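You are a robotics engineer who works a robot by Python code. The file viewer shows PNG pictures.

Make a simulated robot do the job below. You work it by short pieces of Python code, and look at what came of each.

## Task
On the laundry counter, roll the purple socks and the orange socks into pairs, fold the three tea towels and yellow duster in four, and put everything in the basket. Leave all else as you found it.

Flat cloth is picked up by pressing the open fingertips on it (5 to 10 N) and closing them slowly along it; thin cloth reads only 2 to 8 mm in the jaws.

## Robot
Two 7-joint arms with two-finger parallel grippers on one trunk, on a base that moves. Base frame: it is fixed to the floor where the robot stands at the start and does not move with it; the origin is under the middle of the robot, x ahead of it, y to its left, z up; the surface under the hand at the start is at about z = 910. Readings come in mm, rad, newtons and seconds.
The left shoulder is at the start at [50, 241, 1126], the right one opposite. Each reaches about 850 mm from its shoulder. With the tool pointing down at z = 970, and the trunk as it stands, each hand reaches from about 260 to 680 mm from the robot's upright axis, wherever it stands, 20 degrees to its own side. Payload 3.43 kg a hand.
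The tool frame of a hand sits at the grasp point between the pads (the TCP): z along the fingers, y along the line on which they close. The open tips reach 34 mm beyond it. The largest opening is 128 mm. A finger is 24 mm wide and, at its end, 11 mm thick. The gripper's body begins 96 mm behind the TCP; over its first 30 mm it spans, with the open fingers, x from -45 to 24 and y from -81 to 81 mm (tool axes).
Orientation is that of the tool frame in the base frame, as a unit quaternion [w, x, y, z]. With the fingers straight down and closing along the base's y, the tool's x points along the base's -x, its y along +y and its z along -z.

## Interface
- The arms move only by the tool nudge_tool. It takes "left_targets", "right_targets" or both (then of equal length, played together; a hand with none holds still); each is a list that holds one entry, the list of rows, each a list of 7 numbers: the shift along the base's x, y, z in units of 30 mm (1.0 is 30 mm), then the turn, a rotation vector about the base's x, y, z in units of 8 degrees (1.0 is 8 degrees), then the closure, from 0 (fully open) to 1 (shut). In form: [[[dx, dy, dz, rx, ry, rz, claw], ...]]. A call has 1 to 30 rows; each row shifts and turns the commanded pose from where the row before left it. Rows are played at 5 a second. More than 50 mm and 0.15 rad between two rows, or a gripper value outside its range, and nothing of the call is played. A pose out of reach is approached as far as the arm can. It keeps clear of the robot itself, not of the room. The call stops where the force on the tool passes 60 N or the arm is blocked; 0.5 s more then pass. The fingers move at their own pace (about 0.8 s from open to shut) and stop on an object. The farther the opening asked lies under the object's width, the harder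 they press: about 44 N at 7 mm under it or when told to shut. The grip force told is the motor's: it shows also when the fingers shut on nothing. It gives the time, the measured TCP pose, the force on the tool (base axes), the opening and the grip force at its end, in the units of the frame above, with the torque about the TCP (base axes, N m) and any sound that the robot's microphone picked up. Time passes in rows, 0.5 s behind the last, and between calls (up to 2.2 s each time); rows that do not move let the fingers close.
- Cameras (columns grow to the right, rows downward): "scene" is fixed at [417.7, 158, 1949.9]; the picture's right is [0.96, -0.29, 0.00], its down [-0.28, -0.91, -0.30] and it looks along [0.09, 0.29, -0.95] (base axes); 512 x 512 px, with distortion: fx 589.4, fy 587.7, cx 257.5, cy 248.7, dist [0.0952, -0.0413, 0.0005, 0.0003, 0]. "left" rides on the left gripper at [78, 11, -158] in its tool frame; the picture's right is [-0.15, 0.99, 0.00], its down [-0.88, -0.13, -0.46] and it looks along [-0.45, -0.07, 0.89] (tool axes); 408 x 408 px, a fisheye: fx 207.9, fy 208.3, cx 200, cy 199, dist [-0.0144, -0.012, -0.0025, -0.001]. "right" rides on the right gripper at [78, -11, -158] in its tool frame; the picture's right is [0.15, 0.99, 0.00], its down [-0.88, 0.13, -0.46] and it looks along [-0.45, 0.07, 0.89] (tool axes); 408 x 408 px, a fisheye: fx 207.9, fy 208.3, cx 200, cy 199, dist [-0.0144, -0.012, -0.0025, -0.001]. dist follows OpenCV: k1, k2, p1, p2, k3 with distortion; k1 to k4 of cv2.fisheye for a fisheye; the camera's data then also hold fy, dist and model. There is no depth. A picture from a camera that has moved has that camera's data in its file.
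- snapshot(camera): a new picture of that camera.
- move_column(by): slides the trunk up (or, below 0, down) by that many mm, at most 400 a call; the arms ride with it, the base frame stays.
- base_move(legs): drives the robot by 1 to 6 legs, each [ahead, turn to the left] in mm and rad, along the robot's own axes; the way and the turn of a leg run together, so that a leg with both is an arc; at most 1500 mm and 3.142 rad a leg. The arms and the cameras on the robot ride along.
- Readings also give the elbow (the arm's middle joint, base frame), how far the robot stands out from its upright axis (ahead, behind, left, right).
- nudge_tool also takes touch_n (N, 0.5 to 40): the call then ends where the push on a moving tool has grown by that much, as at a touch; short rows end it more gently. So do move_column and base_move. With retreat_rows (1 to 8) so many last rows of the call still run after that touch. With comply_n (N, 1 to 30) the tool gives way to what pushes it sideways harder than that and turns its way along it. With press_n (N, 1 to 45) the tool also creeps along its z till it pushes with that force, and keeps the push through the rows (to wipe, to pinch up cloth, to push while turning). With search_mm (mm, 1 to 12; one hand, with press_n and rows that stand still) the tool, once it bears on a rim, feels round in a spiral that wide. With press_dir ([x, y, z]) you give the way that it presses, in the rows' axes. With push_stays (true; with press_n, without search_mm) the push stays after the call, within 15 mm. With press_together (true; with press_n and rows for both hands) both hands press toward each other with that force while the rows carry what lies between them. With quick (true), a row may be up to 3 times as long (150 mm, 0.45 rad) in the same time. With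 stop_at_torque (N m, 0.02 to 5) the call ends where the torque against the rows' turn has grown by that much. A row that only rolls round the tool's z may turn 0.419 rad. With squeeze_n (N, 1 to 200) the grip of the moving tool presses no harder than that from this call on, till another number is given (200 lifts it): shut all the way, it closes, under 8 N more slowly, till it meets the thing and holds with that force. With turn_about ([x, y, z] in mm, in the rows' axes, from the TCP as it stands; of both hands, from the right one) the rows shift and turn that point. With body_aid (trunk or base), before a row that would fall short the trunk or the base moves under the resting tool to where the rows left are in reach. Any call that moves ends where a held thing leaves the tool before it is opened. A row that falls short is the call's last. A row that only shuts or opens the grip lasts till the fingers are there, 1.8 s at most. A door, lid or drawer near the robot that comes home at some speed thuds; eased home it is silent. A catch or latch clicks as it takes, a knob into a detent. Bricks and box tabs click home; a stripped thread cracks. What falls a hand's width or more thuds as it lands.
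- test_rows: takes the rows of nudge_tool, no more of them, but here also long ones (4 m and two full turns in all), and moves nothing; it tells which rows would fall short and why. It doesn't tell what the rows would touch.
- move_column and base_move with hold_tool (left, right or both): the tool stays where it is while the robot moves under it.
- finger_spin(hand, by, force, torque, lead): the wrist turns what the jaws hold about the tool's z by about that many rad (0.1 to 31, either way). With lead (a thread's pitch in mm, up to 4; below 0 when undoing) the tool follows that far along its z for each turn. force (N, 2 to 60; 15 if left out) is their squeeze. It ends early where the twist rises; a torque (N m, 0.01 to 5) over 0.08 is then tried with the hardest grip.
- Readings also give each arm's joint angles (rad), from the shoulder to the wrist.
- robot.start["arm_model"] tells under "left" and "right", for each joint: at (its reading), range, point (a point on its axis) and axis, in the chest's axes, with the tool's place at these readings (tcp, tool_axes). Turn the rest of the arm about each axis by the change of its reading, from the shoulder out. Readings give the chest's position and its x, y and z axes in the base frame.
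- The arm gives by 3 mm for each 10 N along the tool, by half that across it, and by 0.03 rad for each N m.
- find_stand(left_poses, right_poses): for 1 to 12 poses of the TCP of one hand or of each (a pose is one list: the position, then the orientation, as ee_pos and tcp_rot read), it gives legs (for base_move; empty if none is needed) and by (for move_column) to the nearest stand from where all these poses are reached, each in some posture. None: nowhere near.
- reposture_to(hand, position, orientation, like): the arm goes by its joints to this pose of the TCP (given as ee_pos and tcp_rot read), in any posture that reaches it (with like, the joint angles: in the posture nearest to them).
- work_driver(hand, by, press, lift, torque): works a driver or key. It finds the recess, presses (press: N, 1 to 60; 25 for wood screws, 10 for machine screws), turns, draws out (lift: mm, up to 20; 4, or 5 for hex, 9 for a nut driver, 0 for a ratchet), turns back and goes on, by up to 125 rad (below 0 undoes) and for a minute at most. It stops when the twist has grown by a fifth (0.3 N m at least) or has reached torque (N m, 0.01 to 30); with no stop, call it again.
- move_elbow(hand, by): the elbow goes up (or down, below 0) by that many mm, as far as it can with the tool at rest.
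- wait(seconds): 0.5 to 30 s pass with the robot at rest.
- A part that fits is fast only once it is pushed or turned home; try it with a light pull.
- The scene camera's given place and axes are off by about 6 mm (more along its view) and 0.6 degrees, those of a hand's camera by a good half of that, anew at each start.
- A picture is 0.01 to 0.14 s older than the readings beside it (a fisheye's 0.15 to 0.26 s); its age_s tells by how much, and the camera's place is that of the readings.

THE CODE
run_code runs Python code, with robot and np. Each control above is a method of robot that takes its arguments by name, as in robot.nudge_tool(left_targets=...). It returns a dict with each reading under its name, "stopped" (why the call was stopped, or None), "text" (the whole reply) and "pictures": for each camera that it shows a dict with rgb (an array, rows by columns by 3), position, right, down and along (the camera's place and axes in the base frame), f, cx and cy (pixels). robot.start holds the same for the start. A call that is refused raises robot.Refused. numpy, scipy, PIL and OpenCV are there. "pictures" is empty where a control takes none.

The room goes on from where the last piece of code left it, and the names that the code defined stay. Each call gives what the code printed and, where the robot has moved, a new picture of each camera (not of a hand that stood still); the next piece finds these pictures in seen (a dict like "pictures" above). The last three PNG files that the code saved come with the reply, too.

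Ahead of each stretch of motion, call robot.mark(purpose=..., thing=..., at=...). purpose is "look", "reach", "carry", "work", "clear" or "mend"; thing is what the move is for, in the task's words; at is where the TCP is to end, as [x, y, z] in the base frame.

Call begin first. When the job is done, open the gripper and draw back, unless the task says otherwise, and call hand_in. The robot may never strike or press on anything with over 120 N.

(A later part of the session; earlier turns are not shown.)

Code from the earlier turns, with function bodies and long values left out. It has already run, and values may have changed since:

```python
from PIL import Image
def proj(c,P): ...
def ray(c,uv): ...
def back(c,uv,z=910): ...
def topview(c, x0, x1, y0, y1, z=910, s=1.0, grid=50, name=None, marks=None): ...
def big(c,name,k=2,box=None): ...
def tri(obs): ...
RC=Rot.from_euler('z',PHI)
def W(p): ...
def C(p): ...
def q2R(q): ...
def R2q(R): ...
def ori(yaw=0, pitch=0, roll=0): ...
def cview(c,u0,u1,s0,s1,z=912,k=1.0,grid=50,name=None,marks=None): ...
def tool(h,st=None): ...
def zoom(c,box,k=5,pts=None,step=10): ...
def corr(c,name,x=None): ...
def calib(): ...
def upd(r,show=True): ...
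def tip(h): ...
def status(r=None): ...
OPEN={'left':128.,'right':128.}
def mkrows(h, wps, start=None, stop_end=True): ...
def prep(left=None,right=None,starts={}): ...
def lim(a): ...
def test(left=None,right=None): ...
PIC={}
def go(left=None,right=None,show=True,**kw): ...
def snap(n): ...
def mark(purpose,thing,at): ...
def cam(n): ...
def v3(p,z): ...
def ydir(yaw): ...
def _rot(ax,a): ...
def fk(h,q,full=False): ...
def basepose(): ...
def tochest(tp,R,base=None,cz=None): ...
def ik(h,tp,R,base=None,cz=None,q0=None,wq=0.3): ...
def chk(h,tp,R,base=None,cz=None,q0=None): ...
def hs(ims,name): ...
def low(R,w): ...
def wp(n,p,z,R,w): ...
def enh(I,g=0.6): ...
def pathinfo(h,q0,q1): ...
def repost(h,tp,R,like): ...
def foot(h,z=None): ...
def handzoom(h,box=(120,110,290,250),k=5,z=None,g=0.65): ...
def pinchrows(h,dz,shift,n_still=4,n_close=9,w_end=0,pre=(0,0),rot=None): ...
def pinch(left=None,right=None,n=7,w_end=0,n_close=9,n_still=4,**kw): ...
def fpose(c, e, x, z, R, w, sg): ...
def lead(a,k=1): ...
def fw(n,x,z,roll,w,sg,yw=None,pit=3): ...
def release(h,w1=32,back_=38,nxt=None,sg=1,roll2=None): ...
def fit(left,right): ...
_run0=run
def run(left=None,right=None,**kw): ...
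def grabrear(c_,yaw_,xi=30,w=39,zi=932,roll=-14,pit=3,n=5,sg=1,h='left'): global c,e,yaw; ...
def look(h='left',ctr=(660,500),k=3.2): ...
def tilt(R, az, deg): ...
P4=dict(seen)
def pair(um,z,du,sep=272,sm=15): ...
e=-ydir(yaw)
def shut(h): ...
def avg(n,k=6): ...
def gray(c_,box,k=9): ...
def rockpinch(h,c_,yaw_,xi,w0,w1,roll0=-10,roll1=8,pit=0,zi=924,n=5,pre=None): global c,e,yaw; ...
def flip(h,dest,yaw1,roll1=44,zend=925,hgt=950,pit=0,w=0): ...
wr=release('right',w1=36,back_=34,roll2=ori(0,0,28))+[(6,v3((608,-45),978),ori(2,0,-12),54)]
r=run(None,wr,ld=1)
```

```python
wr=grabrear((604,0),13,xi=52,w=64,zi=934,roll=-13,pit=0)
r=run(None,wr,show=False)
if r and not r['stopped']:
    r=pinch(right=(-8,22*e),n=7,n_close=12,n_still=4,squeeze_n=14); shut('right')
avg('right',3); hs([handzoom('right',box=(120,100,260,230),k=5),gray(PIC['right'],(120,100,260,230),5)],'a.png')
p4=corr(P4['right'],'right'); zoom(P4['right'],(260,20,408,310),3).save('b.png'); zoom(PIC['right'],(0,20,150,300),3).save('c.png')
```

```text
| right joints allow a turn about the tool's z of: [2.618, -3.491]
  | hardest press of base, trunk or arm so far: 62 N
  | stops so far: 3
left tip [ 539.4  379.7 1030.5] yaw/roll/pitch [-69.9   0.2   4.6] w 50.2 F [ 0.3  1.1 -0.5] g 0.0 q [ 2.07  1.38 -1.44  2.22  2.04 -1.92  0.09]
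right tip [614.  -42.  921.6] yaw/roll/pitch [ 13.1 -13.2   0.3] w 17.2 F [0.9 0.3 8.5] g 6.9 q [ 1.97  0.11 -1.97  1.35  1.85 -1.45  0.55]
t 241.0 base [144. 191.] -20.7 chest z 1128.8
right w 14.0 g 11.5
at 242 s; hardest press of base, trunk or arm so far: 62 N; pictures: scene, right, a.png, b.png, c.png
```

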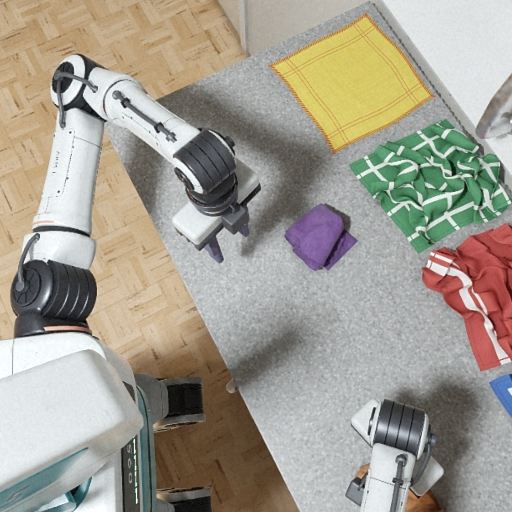

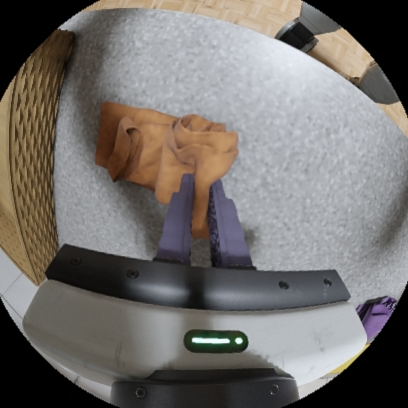

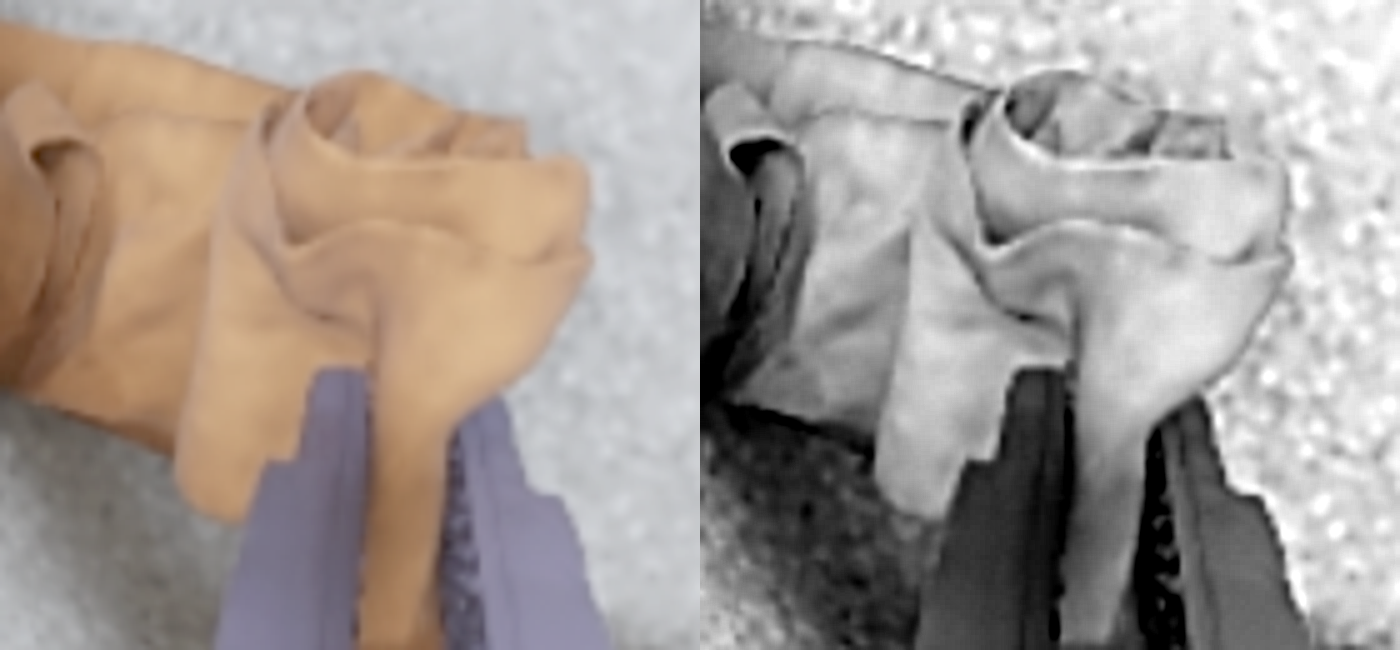

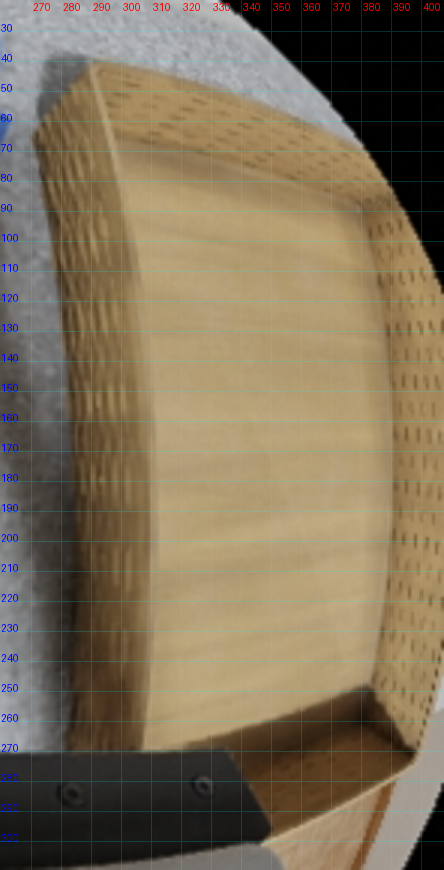

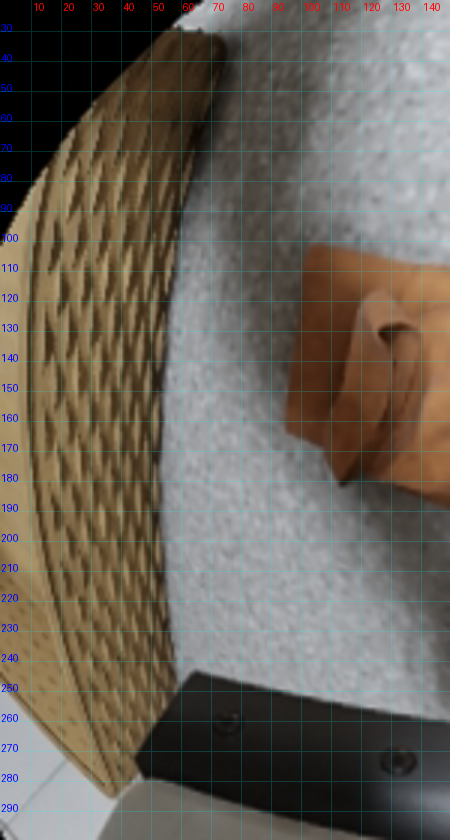

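```python
cr=cam('right')
p,e_=tri([(p4,(290,41)),(cr,(38,286))]); print('far-left top',C(p),e_)
print('bottoms',C(back(p4,[(271,64),(283,200)],910)),C(back(cr,[(53,170),(75,35)],910)))
print('floor',C(back(p4,[(381,89),(383,248),(300,66)],916)))
for z in (995,1005,1015): print(z,C(back(cr,[(9,130)],z)),C(back(p4,[(308,170),(398,273)],z)))
wr=flip('right',(610,-120),0,roll1=26,zend=929,hgt=968,w=0)
wr=[(4,)+wr[0][1:],(3,)+wr[1][1:],(4,)+wr[2][1:]]
r=run(None,wr)
avg('right',3); hs([handzoom('right',box=(120,100,260,230),k=5),gray(PIC['right'],(120,100,260,230),5)],'a.png')
```

```text
far-left top [ 924.18514029 -259.91826883  996.9       ] [0.5 0.5]
bottoms [[ 923.4308095  -258.75655366  910.        ]
 [ 679.4299163  -259.07692505  910.        ]] [[ 698.13975303 -264.08932852  910.        ]
 [ 492.74451521 -274.43784665  910.        ]]
floor [[ 928.59026454 -567.57900583  916.        ]
 [ 535.75152471 -569.3575232   916.        ]
 [ 924.852172   -316.00316529  916.        ]]
995 [[ 612.74487301 -264.38712188  995.        ]] [[ 734.10770024 -260.53213365  995.        ]
 [ 498.25296646 -570.12745941  995.        ]]
1005 [[ 605.18636403 -243.50470343 1005.        ]] [[ 734.66499834 -254.70150799 1005.        ]
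 [ 508.4766258  -551.60825969 1005.        ]]
1015 [[ 597.62785504 -222.62228499 1015.        ]] [[ 735.22229644 -248.87088233 1015.        ]
 [ 518.70028514 -533.08905997 1015.        ]]
  | right joints allow a turn about the tool's z of: [3.142, -3.142]
  | hardest press of base, trunk or arm so far: 62 N
  | stops so far: 3
left tip [ 539.4  379.8 1030.5] yaw/roll/pitch [-69.9   0.2   4.8] w 50.2 F [-0.3  1.5 -0.8] g 0.1 q [ 2.07  1.38 -1.43  2.22  2.04 -1.92  0.09]
right tip [ 610.  -119.6  933.9] yaw/roll/pitch [ 0.2 27.   0.3] w 12.0 F [1.1 2.2 7.9] g 11.3 q [ 1.75  0.54 -1.76  1.11  2.21 -1.46  0.17]
t 244.4 base [144. 191.] -20.7 chest z 1128.7
at 245 s; hardest press of base, trunk or arm so far: 62 N; pictures: scene, right, a.png
```

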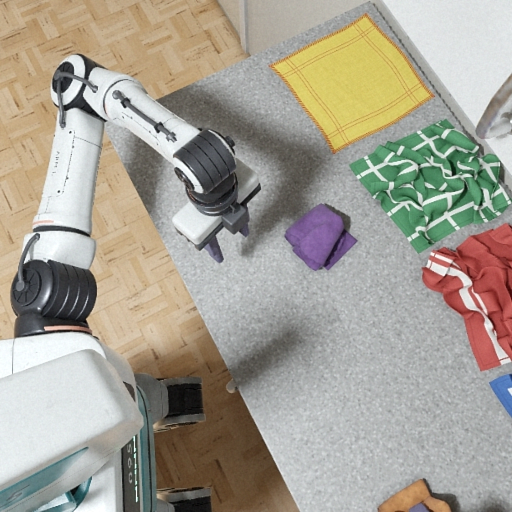

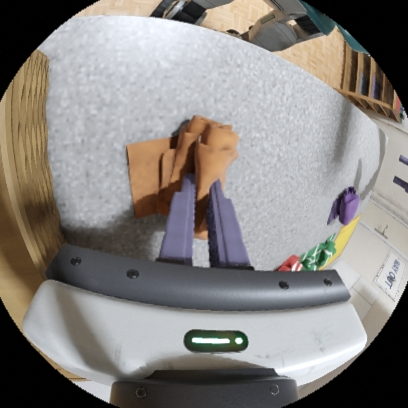

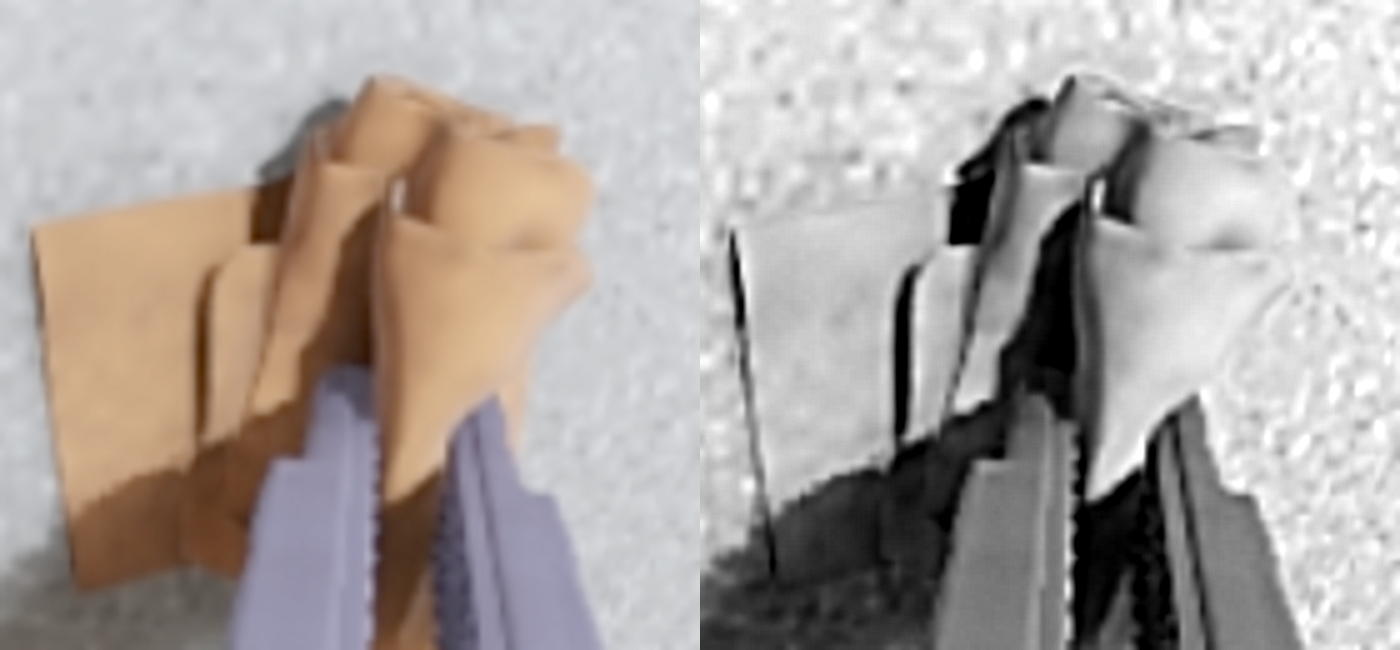

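```python
mark('mend','orange socks',[515,-170,935])
p=tip('right')
wr=[(4,p+[-5,10,55],ori(-12,0,22),0),(7,np.array([515,-150,1045.]),ori(-65,0,28),0),(4,np.array([478,-168,1030.]),ori(-90,0,38),0),(6,np.array([556,-168,962.]),ori(-90,0,52),0)]
q=None
for w in wr: q=chk('right',w[1],w[2],q0=q)
r=run(None,wr)
avg('right',3); hs([handzoom('right',box=(110,90,280,240),k=4),gray(PIC['right'],(110,90,280,240),4)],'a.png')
```

```text
right [ 605. -110.  989.] base None q [ 1.91  0.57 -1.78  1.27  2.18 -1.44  0.52] err 0.0
right [ 515. -150. 1045.] base None q [ 2.19  1.07 -1.79  1.99  1.91 -1.27  1.71] err 0.0
right [ 478. -168. 1030.] base None q [ 2.22  1.29 -1.79  2.39  1.54 -1.24  2.37] err 0.0
right [ 556. -168.  962.] base None q [ 1.87  1.23 -1.89  2.38  0.83 -0.9   2.66] err 0.0
  | right joints allow a turn about the tool's z of: [0.349, -5.934]
  | hardest press of base, trunk or arm so far: 62 N
  | stops so far: 3
left tip [ 539.7  379.4 1030.5] yaw/roll/pitch [-69.9   0.2   4.6] w 50.2 F [ 0.8  0.5 -0.3] g 0.0 q [ 2.06  1.38 -1.44  2.22  2.04 -1.91  0.09]
right tip [ 555.2 -167.7  958.2] yaw/roll/pitch [-90.3  51.1  -0.5] w 10.4 F [-0.2 -2.4 -1.2] g 12.9 q [ 2.05  1.19 -2.11  2.37  0.83 -0.84  2.72]
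t 250.2 base [144. 191.] -20.7 chest z 1129.2
at 250 s; hardest press of base, trunk or arm so far: 62 N; pictures: scene, right, a.png
```

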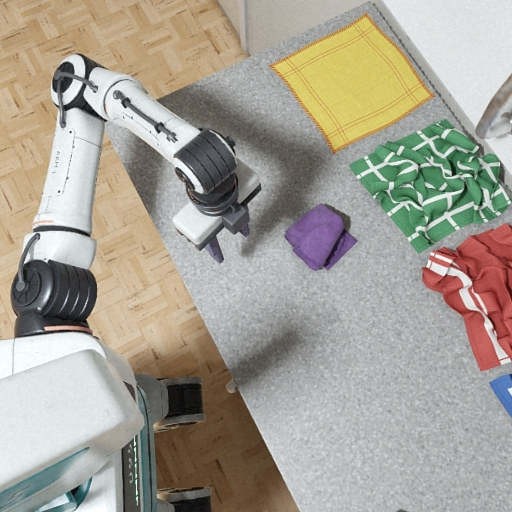

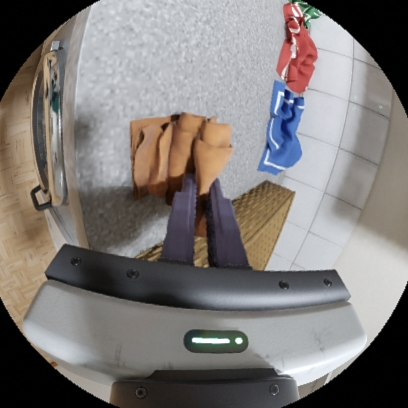

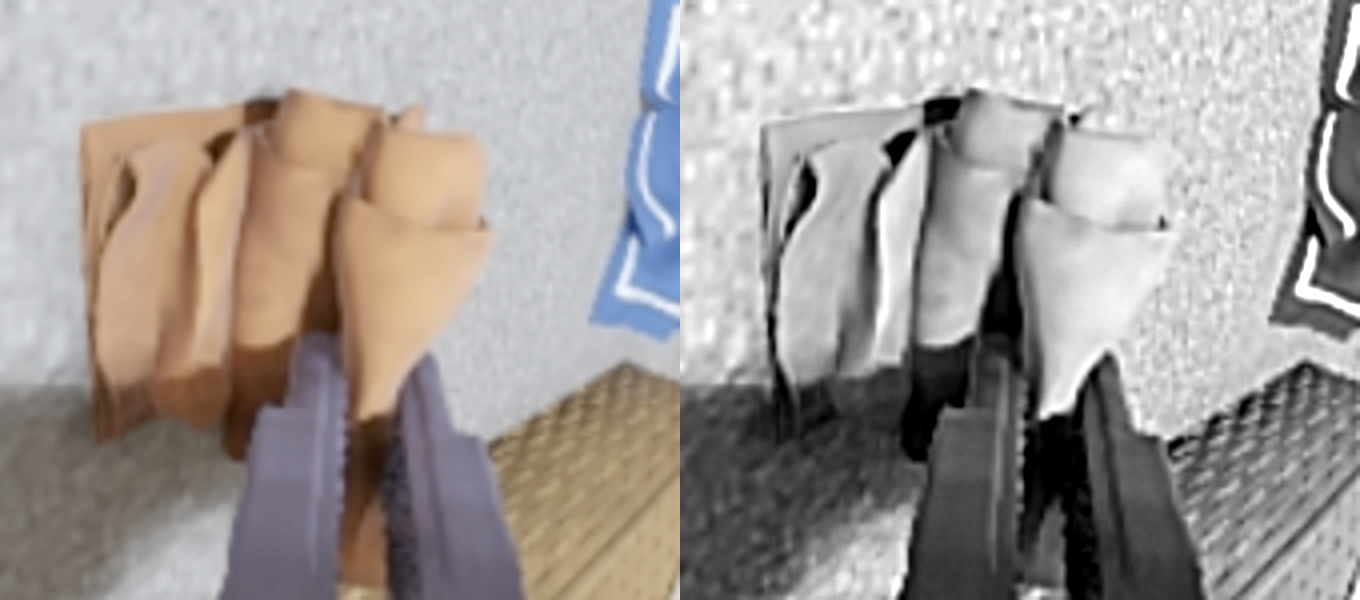

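```python
cr=cam('right'); print(C(cr['position']))
print(C(back(cr,[(130,122),(135,200)],913)).round(0), C(back(cr,[(168,150),(166,203),(157,180),(137,170)],920)).round(0))
wr=[(3,np.array([549,-168,948.]),ori(-90,0,57),0),(5,np.array([512,-168,938.]),ori(-90,0,64),0)]
chk('right',wr[-1][1],wr[-1][2])
```

```text
[ 400.7487998   -87.55665978 1066.76279278]
[[ 501. -110.  913.]
 [ 509. -188.  913.]] [[ 544. -139.  920.]
 [ 548. -201.  920.]
 [ 532. -169.  920.]
 [ 506. -153.  920.]]
right [ 512. -168.  938.] base None q [ 1.8   1.44 -2.18  2.49  0.13 -0.68  2.98] err 17.6
at 250 s; hardest press of base, trunk or arm so far: 62 N; pictures: none, as the robot has not moved
```

```python
for rl in (56,53,50,46):
    wr=[(3,np.array([549,-168,947.]),ori(-90,0,54),0),(5,np.array([514,-168,936.]),ori(-88,0,rl),0)]
    r=run(None,wr)
    if r: break
avg('right',3); hs([handzoom('right',box=(110,90,280,240),k=4),gray(PIC['right'],(110,90,280,240),4)],'a.png')
```

```text
| right joints allow a turn about the tool's z of: [0.0, 0.0]
  | hardest press of base, trunk or arm so far: 62 N
  | stops so far: 3
left tip [ 539.8  379.7 1030.3] yaw/roll/pitch [-69.9   0.2   4.6] w 50.2 F [-1.   0.6 -0.3] g 0.0 q [ 2.06  1.38 -1.44  2.22  2.04 -1.91  0.08]
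right tip [ 515.8 -169.2  936.5] yaw/roll/pitch [-87.9  56.2  -0.2] w 10.4 F [ 0.4 -1.5  0.5] g 13.5 q [ 1.85  1.42 -2.06  2.51  0.55 -0.76  2.71]
t 252.6 base [144. 191.] -20.7 chest z 1129.3
at 253 s; hardest press of base, trunk or arm so far: 62 N; pictures: scene, right, a.png
```

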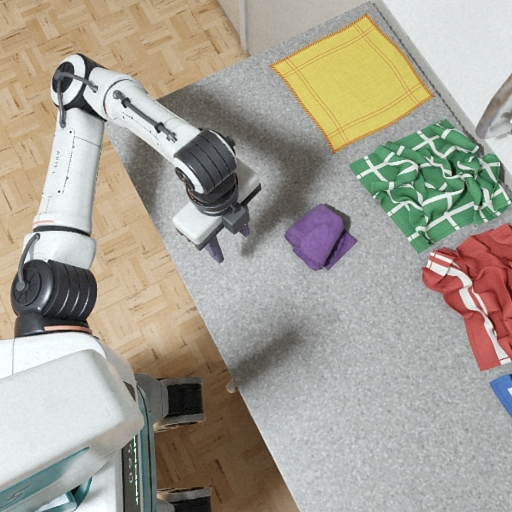

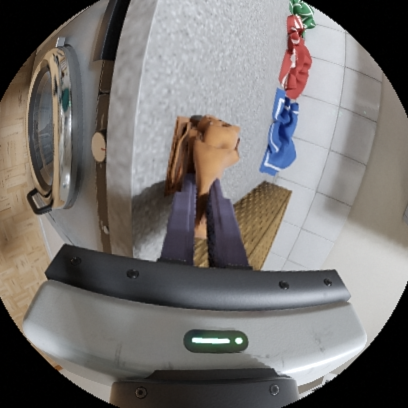

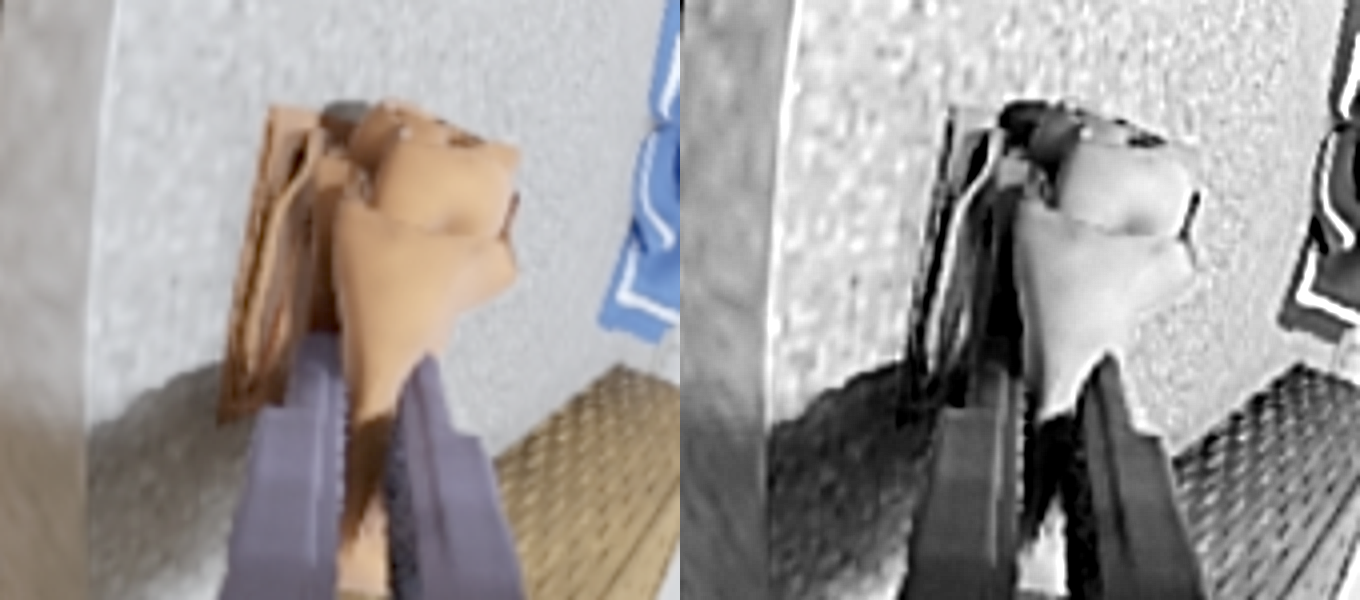

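```python
mark('clear','orange socks',[520,-165,1010])
t0_=tip('right'); R=tool('right')[1]; ty=C(R.apply([0,1,0])); OPEN['right']=10
wr=[(4,t0_+11*ty,ori(-88,0,52),32),(4,t0_+11*ty+[-32,0,26],ori(-86,0,38),36),(8,np.array([520,-165,1012.]),ori(-45,0,8),44)]
r=run(None,wr,ld=1)
avg('right',3); hs([handzoom('right',box=(110,90,280,240),k=4),gray(PIC['right'],(110,90,280,240),4),cview(cam('right'),440,620,-250,-70,z=925,k=3.3,grid=20)],'a.png')
```

```text
| right joints allow a turn about the tool's z of: [1.92, -4.363]
  | hardest press of base, trunk or arm so far: 62 N
  | stops so far: 3
left tip [ 539.9  379.5 1030.3] yaw/roll/pitch [-69.9   0.2   4.6] w 50.2 F [-0.2  0.4 -1.5] g 0.0 q [ 2.06  1.38 -1.44  2.22  2.04 -1.91  0.08]
right tip [ 518.9 -164.6 1011.7] yaw/roll/pitch [-44.8   7.9   0.2] w 43.4 F [ 0.  -0.5  0.4] g 0.0 q [ 2.13  0.78 -1.85  1.68  2.   -1.52  1.28]
t 256.3 base [144. 191.] -20.7 chest z 1129.6
at 256 s; hardest press of base, trunk or arm so far: 62 N; pictures: scene, right, a.png
```

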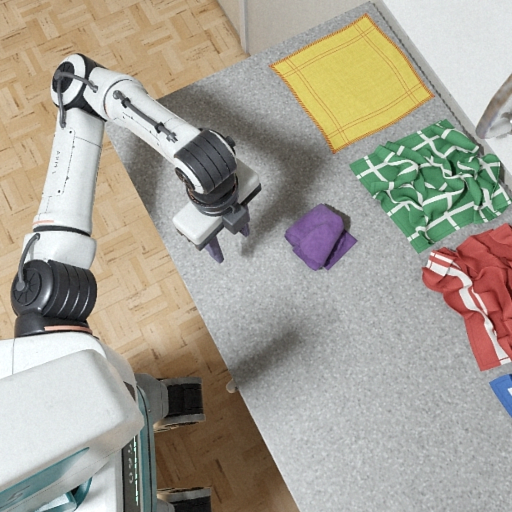

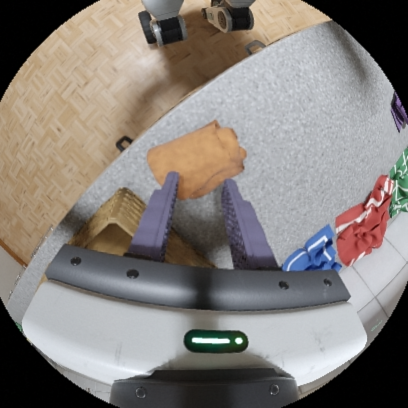

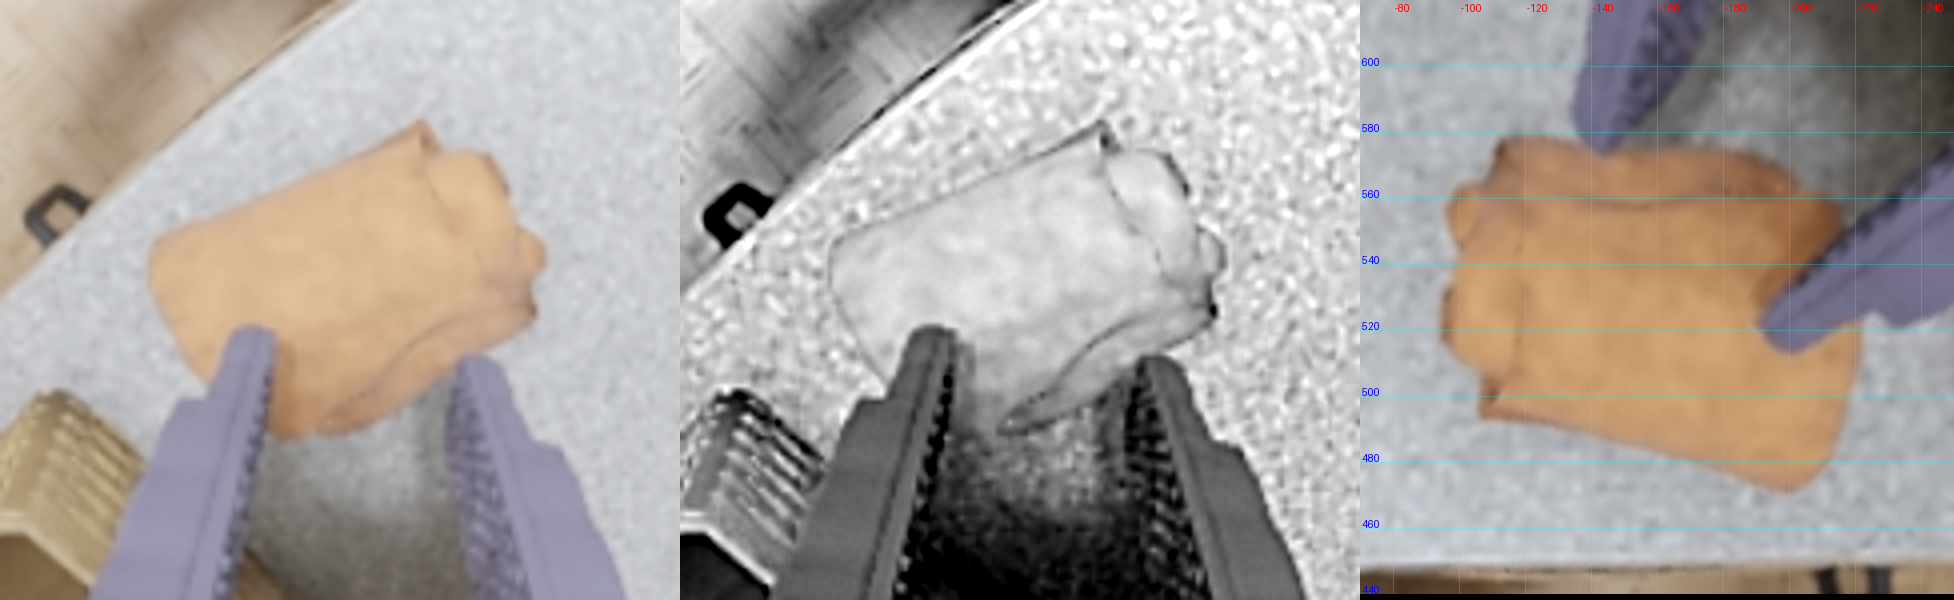

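```python
avg('scene',4)
A=cview(p4,780,1090,-280,260,z=915,k=2.0); B=cview(corr(P4['left'],'left'),780,1090,-280,260,z=915,k=2.0)
Image.fromarray(np.vstack([np.array(A),np.array(B)])).save('a.png')
cview(cam('scene'),770,1090,-60,770,z=913,k=1.7,name='b.png')
```

```text
at 256 s; hardest press of base, trunk or arm so far: 62 N; pictures: a.png, b.png
```

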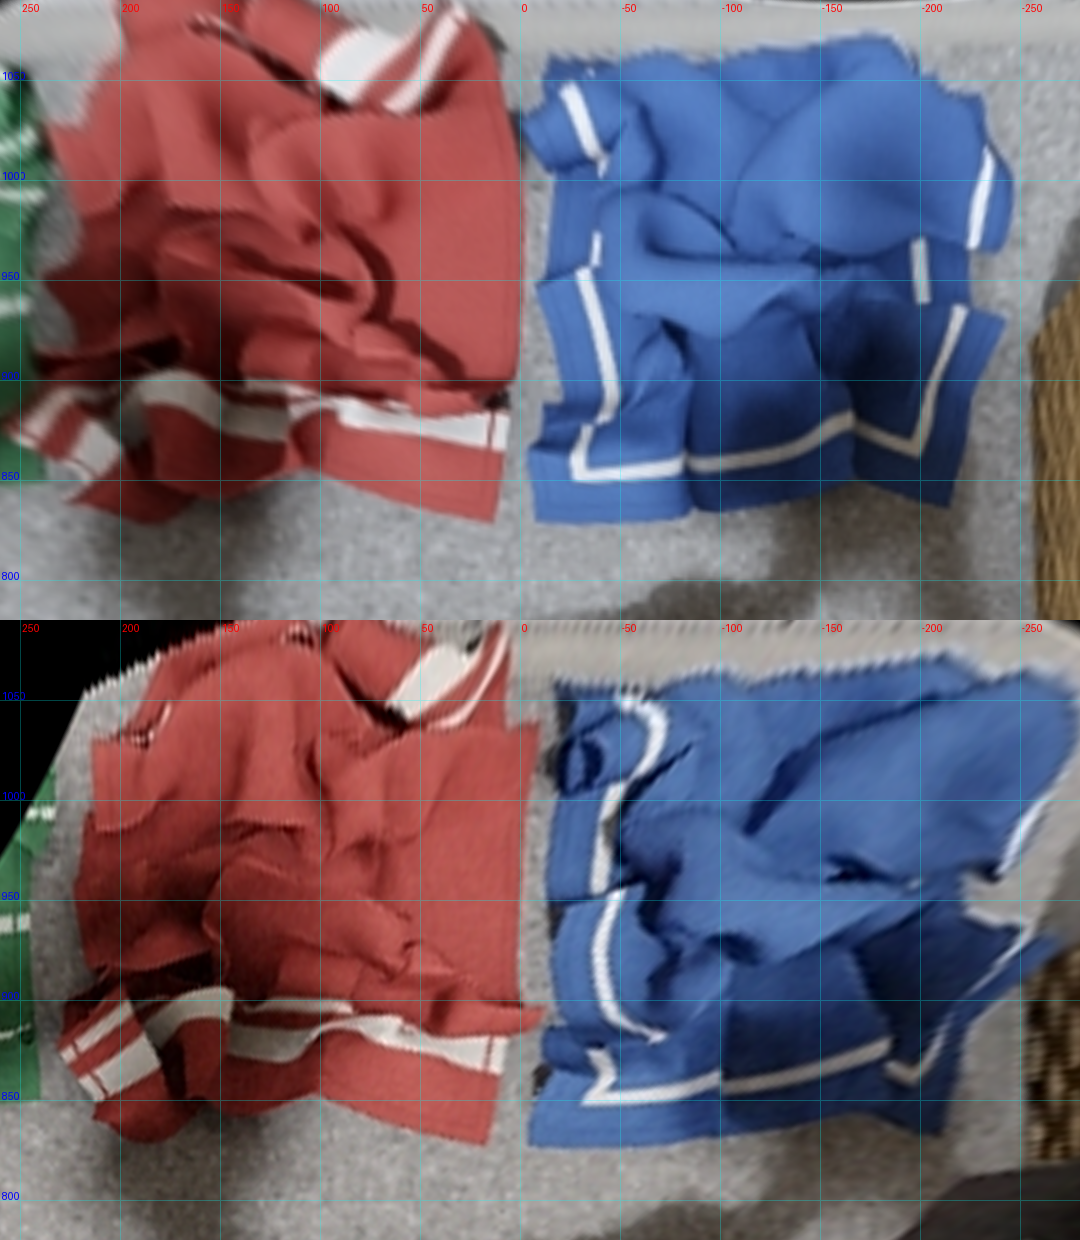

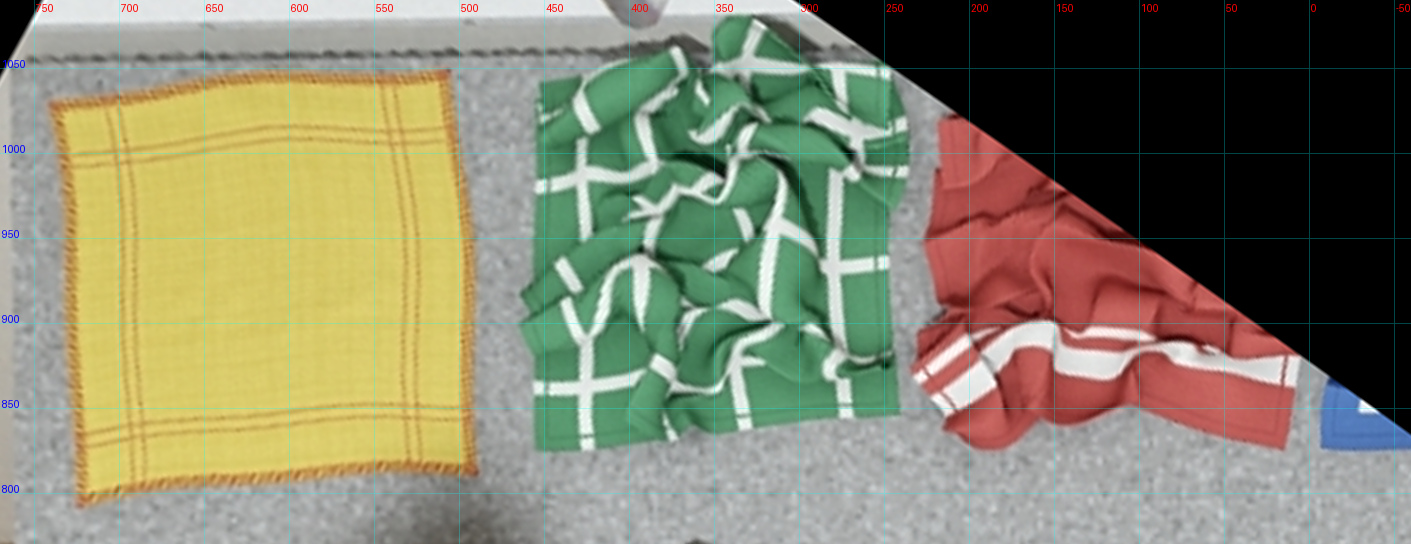

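```python
def cpose(p,z,R,w=1):
    # tip centre such that the lowest fingertip edge is centred over p at height z
    Rc=RC.inv()*R; pts=Rc.apply([[a,sg*(w/2+9),0] for a in(-12,12) for sg in(-1,1)])
    zz=pts[:,2]; m=zz<zz.min()+2.0
    off=pts[m].mean(0); return v3(np.array(p)-off[:2],z-zz.min())
RL=ori(-124,0,33); RR=ori(84,0,-44)
Lc=np.array([843,-24.]); Rc_=np.array([853,-200.])
q=chk('left',cpose(Lc,912,RL),RL); q2=chk('right',cpose(Rc_,912,RR),RR)
wl=[(7,np.array([690,180,1030.]),ori(-100,0,15),20),(7,cpose(Lc+[-15,10],950,RL),RL,0),(3,cpose(Lc,921,RL),RL,0)]
wr=[(7,np.array([660,-165,1035.]),ori(15,8,-10),20),(9,cpose(Rc_+[-15,3],955,RR),RR,0),(3,cpose(Rc_,921,RR),RR,0)]
wl[1]=(9,)+wl[1][1:]
mark('reach','blue tea towel',cpose(Lc,912,RL))
r=run(wl,wr,squeeze_n=200)
snap('left');snap('right'); hs([handzoom('left',k=4,z=912),handzoom('right',k=4,z=912)],'a.png')
```

```text
left [850. -28. 917.] base None q [ 1.67  0.14 -1.74  0.89  1.43 -1.02 -0.97] err 0.0
right [ 860. -201.  919.] base None q [ 1.67  0.21 -1.93  0.75  1.62 -0.68 -1.18] err 0.0
  | left joints allow a turn about the tool's z of: [1.92, -4.014]
  | right joints allow a turn about the tool's z of: [4.189, -1.745]
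  | hardest press of base, trunk or arm so far: 62 N
  | stops so far: 3
left tip [850.2 -28.7 925.5] yaw/roll/pitch [-124.1   32.7   -0.2] w 0.0 F [ 0.6  2.4 -1. ] g 34.1 q [ 1.63  0.14 -1.6   0.87  1.33 -1.1  -1.  ]
right tip [ 860.  -199.8  928.3] yaw/roll/pitch [ 83.8 -44.1   0.1] w 0.0 F [-0.6 -1.1 -0.3] g 33.8 q [ 1.64  0.22 -1.78  0.76  1.49 -0.75 -1.18]
t 261.8 base [144. 191.] -20.7 chest z 1128.8
at 262 s; hardest press of base, trunk or arm so far: 62 N; pictures: scene, right, left, a.png
```

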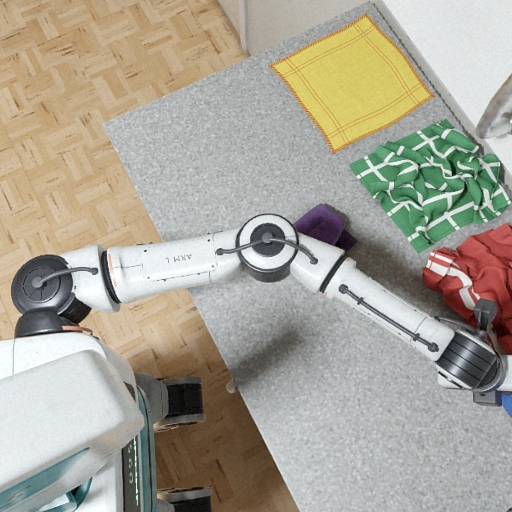

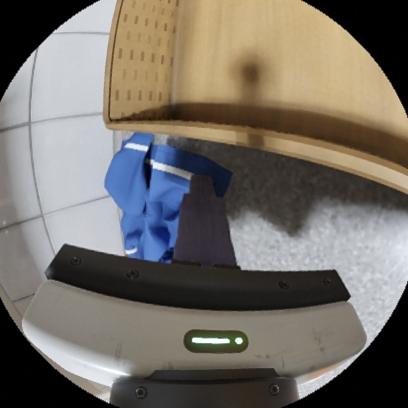

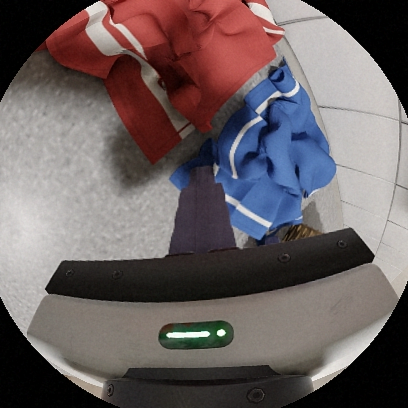

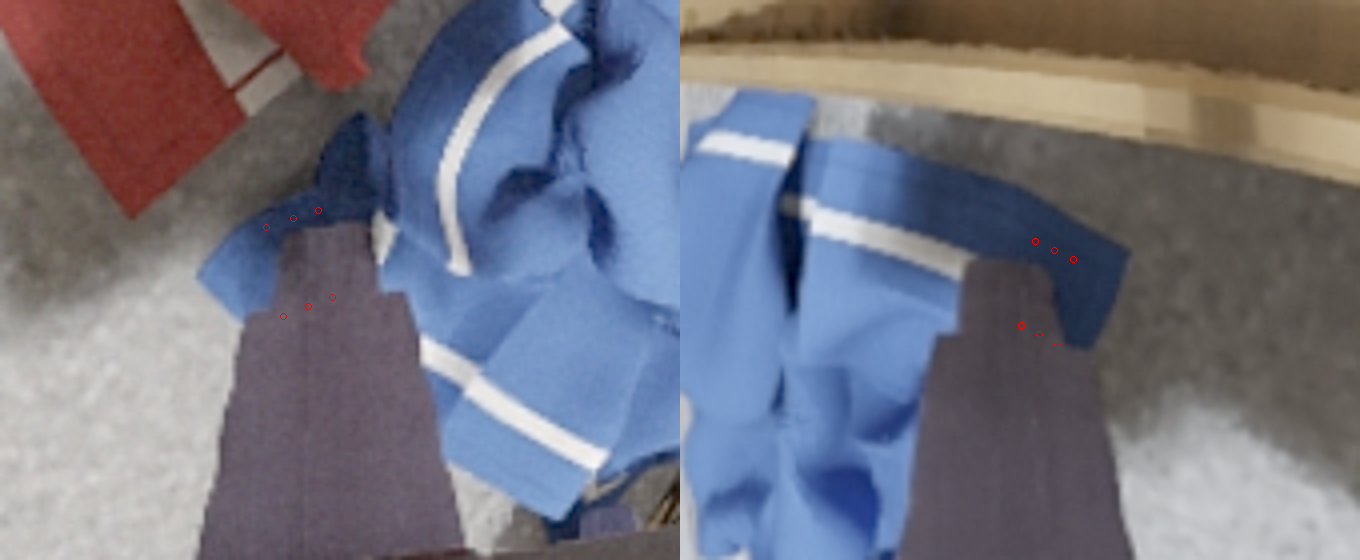

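```python
import inspect
status()
for n in ['scene','left','right']: snap(n)
from PIL import Image
Image.fromarray(PIC['scene']['rgb']).resize((1024,1024),Image.LANCZOS).save('scene.png')
```

```text
left tip [850.2 -28.7 925.5] yaw/roll/pitch [-124.1   32.7   -0.2] w 0.0 F [ 0.6  2.4 -1. ] g 34.1 q [ 1.63  0.14 -1.6   0.87  1.33 -1.1  -1.  ]
right tip [ 860.  -199.8  928.3] yaw/roll/pitch [ 83.8 -44.1   0.1] w 0.0 F [-0.6 -1.1 -0.3] g 33.8 q [ 1.64  0.22 -1.78  0.76  1.49 -0.75 -1.18]
t 261.8 base [144. 191.] -20.7 chest z 1128.8
at 262 s; hardest press of base, trunk or arm so far: 62 N; pictures: scene.png
```

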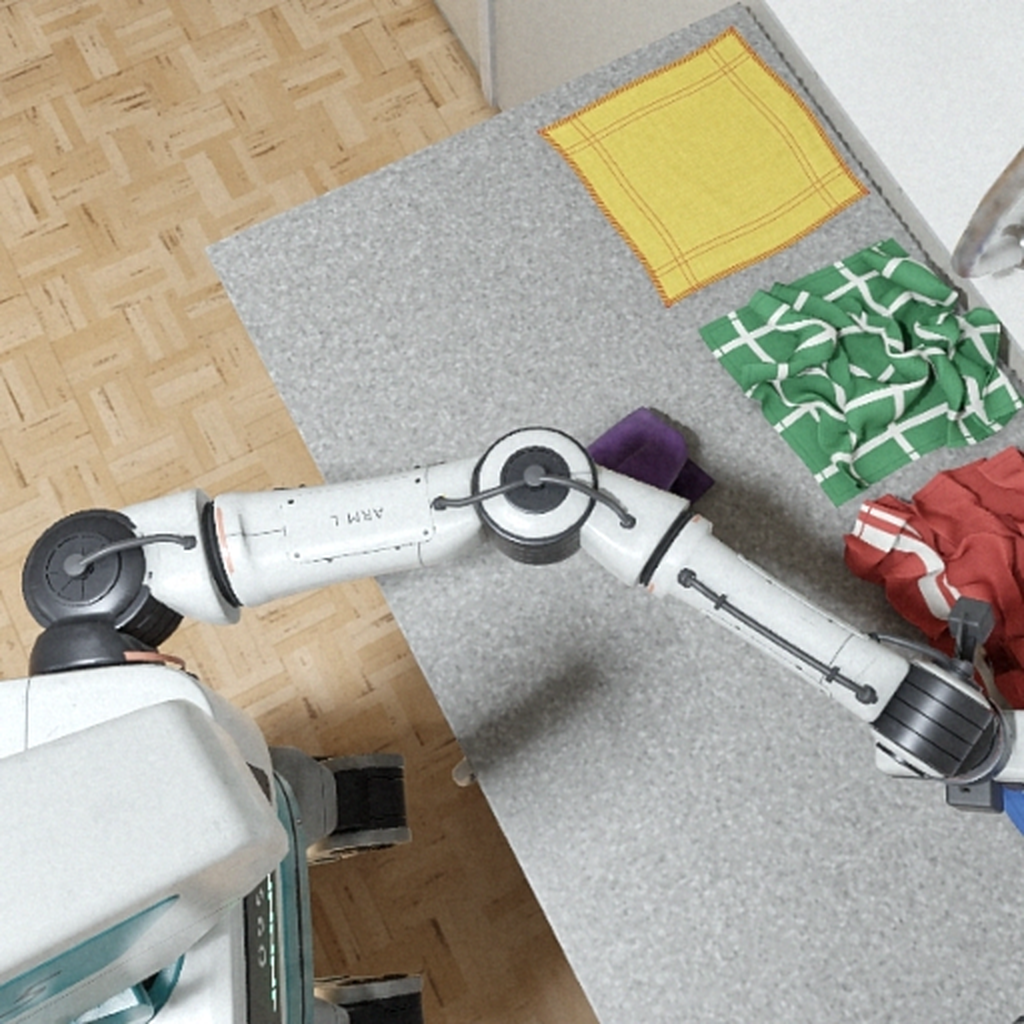

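```python
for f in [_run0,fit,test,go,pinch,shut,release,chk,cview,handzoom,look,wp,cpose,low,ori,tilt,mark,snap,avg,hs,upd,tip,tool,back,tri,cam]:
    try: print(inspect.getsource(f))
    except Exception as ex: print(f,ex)
hs([np.array(Image.fromarray(PIC[n]['rgb']).resize((816,816),Image.LANCZOS)) for n in ['left','right']],'hands.png')
```

```text
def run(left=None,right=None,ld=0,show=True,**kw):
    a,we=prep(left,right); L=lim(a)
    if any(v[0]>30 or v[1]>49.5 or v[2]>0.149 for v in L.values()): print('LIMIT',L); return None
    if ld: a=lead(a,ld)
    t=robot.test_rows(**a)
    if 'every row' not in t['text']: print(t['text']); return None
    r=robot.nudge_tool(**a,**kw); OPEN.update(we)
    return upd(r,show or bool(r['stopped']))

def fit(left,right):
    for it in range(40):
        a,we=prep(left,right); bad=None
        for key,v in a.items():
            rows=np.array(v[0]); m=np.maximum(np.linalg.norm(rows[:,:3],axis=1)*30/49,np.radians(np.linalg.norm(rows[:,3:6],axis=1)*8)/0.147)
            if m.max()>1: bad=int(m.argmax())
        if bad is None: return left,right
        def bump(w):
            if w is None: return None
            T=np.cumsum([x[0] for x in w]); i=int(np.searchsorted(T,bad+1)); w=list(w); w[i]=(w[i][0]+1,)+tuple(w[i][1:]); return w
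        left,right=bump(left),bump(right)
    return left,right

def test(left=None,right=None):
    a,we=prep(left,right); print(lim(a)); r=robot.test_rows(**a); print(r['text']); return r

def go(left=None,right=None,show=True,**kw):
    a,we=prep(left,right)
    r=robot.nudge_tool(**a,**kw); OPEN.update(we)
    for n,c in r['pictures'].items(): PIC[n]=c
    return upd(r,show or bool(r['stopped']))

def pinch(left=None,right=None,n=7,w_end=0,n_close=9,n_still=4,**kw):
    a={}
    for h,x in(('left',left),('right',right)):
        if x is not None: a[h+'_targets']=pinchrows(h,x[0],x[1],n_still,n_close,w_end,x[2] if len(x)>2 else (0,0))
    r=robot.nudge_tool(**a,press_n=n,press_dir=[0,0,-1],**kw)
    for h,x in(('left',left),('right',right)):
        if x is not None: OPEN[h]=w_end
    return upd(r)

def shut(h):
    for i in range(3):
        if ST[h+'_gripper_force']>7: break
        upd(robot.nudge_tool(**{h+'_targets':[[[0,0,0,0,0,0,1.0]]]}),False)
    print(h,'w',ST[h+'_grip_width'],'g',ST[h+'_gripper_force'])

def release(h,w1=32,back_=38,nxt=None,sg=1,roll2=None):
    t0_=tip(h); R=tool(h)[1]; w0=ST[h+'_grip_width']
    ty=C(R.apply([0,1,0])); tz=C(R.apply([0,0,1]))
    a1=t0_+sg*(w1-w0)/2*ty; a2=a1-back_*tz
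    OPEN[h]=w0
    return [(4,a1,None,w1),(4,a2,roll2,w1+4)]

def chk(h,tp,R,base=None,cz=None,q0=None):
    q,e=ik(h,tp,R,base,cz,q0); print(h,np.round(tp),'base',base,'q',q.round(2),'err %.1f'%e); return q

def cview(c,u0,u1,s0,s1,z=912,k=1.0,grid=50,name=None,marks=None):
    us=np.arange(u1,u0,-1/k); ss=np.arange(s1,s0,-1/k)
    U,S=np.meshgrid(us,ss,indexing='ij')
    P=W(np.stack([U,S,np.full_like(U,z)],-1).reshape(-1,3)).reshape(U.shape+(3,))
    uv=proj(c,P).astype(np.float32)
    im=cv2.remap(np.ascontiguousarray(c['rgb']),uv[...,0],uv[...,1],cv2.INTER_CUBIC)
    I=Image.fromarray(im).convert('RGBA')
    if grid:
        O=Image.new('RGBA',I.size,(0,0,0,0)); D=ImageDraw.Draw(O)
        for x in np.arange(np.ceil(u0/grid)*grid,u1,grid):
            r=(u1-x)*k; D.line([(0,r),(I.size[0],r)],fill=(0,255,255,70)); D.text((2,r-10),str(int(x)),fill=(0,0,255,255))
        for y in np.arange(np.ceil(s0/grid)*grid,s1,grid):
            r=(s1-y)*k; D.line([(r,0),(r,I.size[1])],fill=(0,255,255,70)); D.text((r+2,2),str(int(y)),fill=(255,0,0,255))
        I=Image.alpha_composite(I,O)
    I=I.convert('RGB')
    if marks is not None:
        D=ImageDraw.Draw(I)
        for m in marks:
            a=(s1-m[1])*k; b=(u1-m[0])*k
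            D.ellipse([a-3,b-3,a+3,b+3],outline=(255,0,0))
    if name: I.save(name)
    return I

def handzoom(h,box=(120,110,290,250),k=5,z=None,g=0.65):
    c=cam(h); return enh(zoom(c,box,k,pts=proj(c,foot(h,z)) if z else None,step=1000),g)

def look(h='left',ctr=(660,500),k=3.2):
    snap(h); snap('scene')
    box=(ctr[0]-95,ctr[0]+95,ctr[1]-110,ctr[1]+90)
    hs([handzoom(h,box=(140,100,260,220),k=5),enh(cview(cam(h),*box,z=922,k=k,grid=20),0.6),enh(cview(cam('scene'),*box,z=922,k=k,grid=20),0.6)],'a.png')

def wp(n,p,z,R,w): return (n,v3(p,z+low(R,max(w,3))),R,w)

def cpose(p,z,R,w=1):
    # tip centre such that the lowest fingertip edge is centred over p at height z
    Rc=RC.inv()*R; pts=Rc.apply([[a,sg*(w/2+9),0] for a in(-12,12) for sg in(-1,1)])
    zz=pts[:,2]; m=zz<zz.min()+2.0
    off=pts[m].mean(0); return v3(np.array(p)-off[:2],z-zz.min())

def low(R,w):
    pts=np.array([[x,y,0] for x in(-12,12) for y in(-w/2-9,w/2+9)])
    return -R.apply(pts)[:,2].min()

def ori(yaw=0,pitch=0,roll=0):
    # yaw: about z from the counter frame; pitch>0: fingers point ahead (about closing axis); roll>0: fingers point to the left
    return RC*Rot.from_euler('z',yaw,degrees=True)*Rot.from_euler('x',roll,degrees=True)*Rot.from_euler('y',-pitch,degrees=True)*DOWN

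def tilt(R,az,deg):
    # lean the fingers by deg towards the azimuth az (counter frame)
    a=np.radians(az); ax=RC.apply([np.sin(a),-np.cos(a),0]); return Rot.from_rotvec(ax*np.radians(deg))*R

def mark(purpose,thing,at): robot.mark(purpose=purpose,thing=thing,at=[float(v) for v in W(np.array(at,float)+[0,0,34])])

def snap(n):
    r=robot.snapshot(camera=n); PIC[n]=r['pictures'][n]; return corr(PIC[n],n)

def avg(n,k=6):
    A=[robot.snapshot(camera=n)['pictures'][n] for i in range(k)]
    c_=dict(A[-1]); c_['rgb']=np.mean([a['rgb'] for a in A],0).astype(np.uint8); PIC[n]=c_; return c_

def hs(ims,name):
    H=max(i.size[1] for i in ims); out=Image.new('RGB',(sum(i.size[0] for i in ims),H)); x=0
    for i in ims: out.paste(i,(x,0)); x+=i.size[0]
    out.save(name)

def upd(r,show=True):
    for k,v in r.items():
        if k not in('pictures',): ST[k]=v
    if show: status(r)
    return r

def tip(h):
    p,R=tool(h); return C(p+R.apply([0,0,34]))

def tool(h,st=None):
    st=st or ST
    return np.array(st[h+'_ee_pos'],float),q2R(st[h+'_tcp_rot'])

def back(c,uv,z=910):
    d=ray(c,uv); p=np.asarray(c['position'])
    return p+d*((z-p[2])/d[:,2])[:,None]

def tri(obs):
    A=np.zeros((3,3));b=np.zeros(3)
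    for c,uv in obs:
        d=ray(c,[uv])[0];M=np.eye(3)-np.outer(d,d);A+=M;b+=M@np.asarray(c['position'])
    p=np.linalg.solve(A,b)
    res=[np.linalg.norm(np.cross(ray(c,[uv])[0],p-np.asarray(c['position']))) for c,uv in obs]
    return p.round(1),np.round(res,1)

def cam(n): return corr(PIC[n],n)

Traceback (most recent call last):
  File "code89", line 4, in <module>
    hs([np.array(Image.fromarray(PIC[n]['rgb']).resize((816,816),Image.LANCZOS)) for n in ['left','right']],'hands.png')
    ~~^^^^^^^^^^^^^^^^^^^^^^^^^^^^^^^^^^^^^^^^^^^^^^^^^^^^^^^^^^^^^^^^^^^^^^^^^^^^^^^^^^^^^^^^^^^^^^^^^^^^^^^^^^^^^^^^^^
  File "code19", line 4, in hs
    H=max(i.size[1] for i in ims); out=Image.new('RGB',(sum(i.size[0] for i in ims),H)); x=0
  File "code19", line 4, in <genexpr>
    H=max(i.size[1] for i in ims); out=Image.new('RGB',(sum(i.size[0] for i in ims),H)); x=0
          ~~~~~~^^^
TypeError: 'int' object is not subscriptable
at 262 s; hardest press of base, trunk or arm so far: 62 N; pictures: none, as the robot has not moved
```

```python
hs([Image.fromarray(PIC[n]['rgb']).resize((816,816),Image.LANCZOS) for n in ['left','right']],'hands.png')
hs([cview(cam(n),650,1080,-330,130,z=914,k=1.8) for n in ['left','right']],'top.png')
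```

```text
at 262 s; hardest press of base, trunk or arm so far: 62 N; pictures: hands.png, top.png
```

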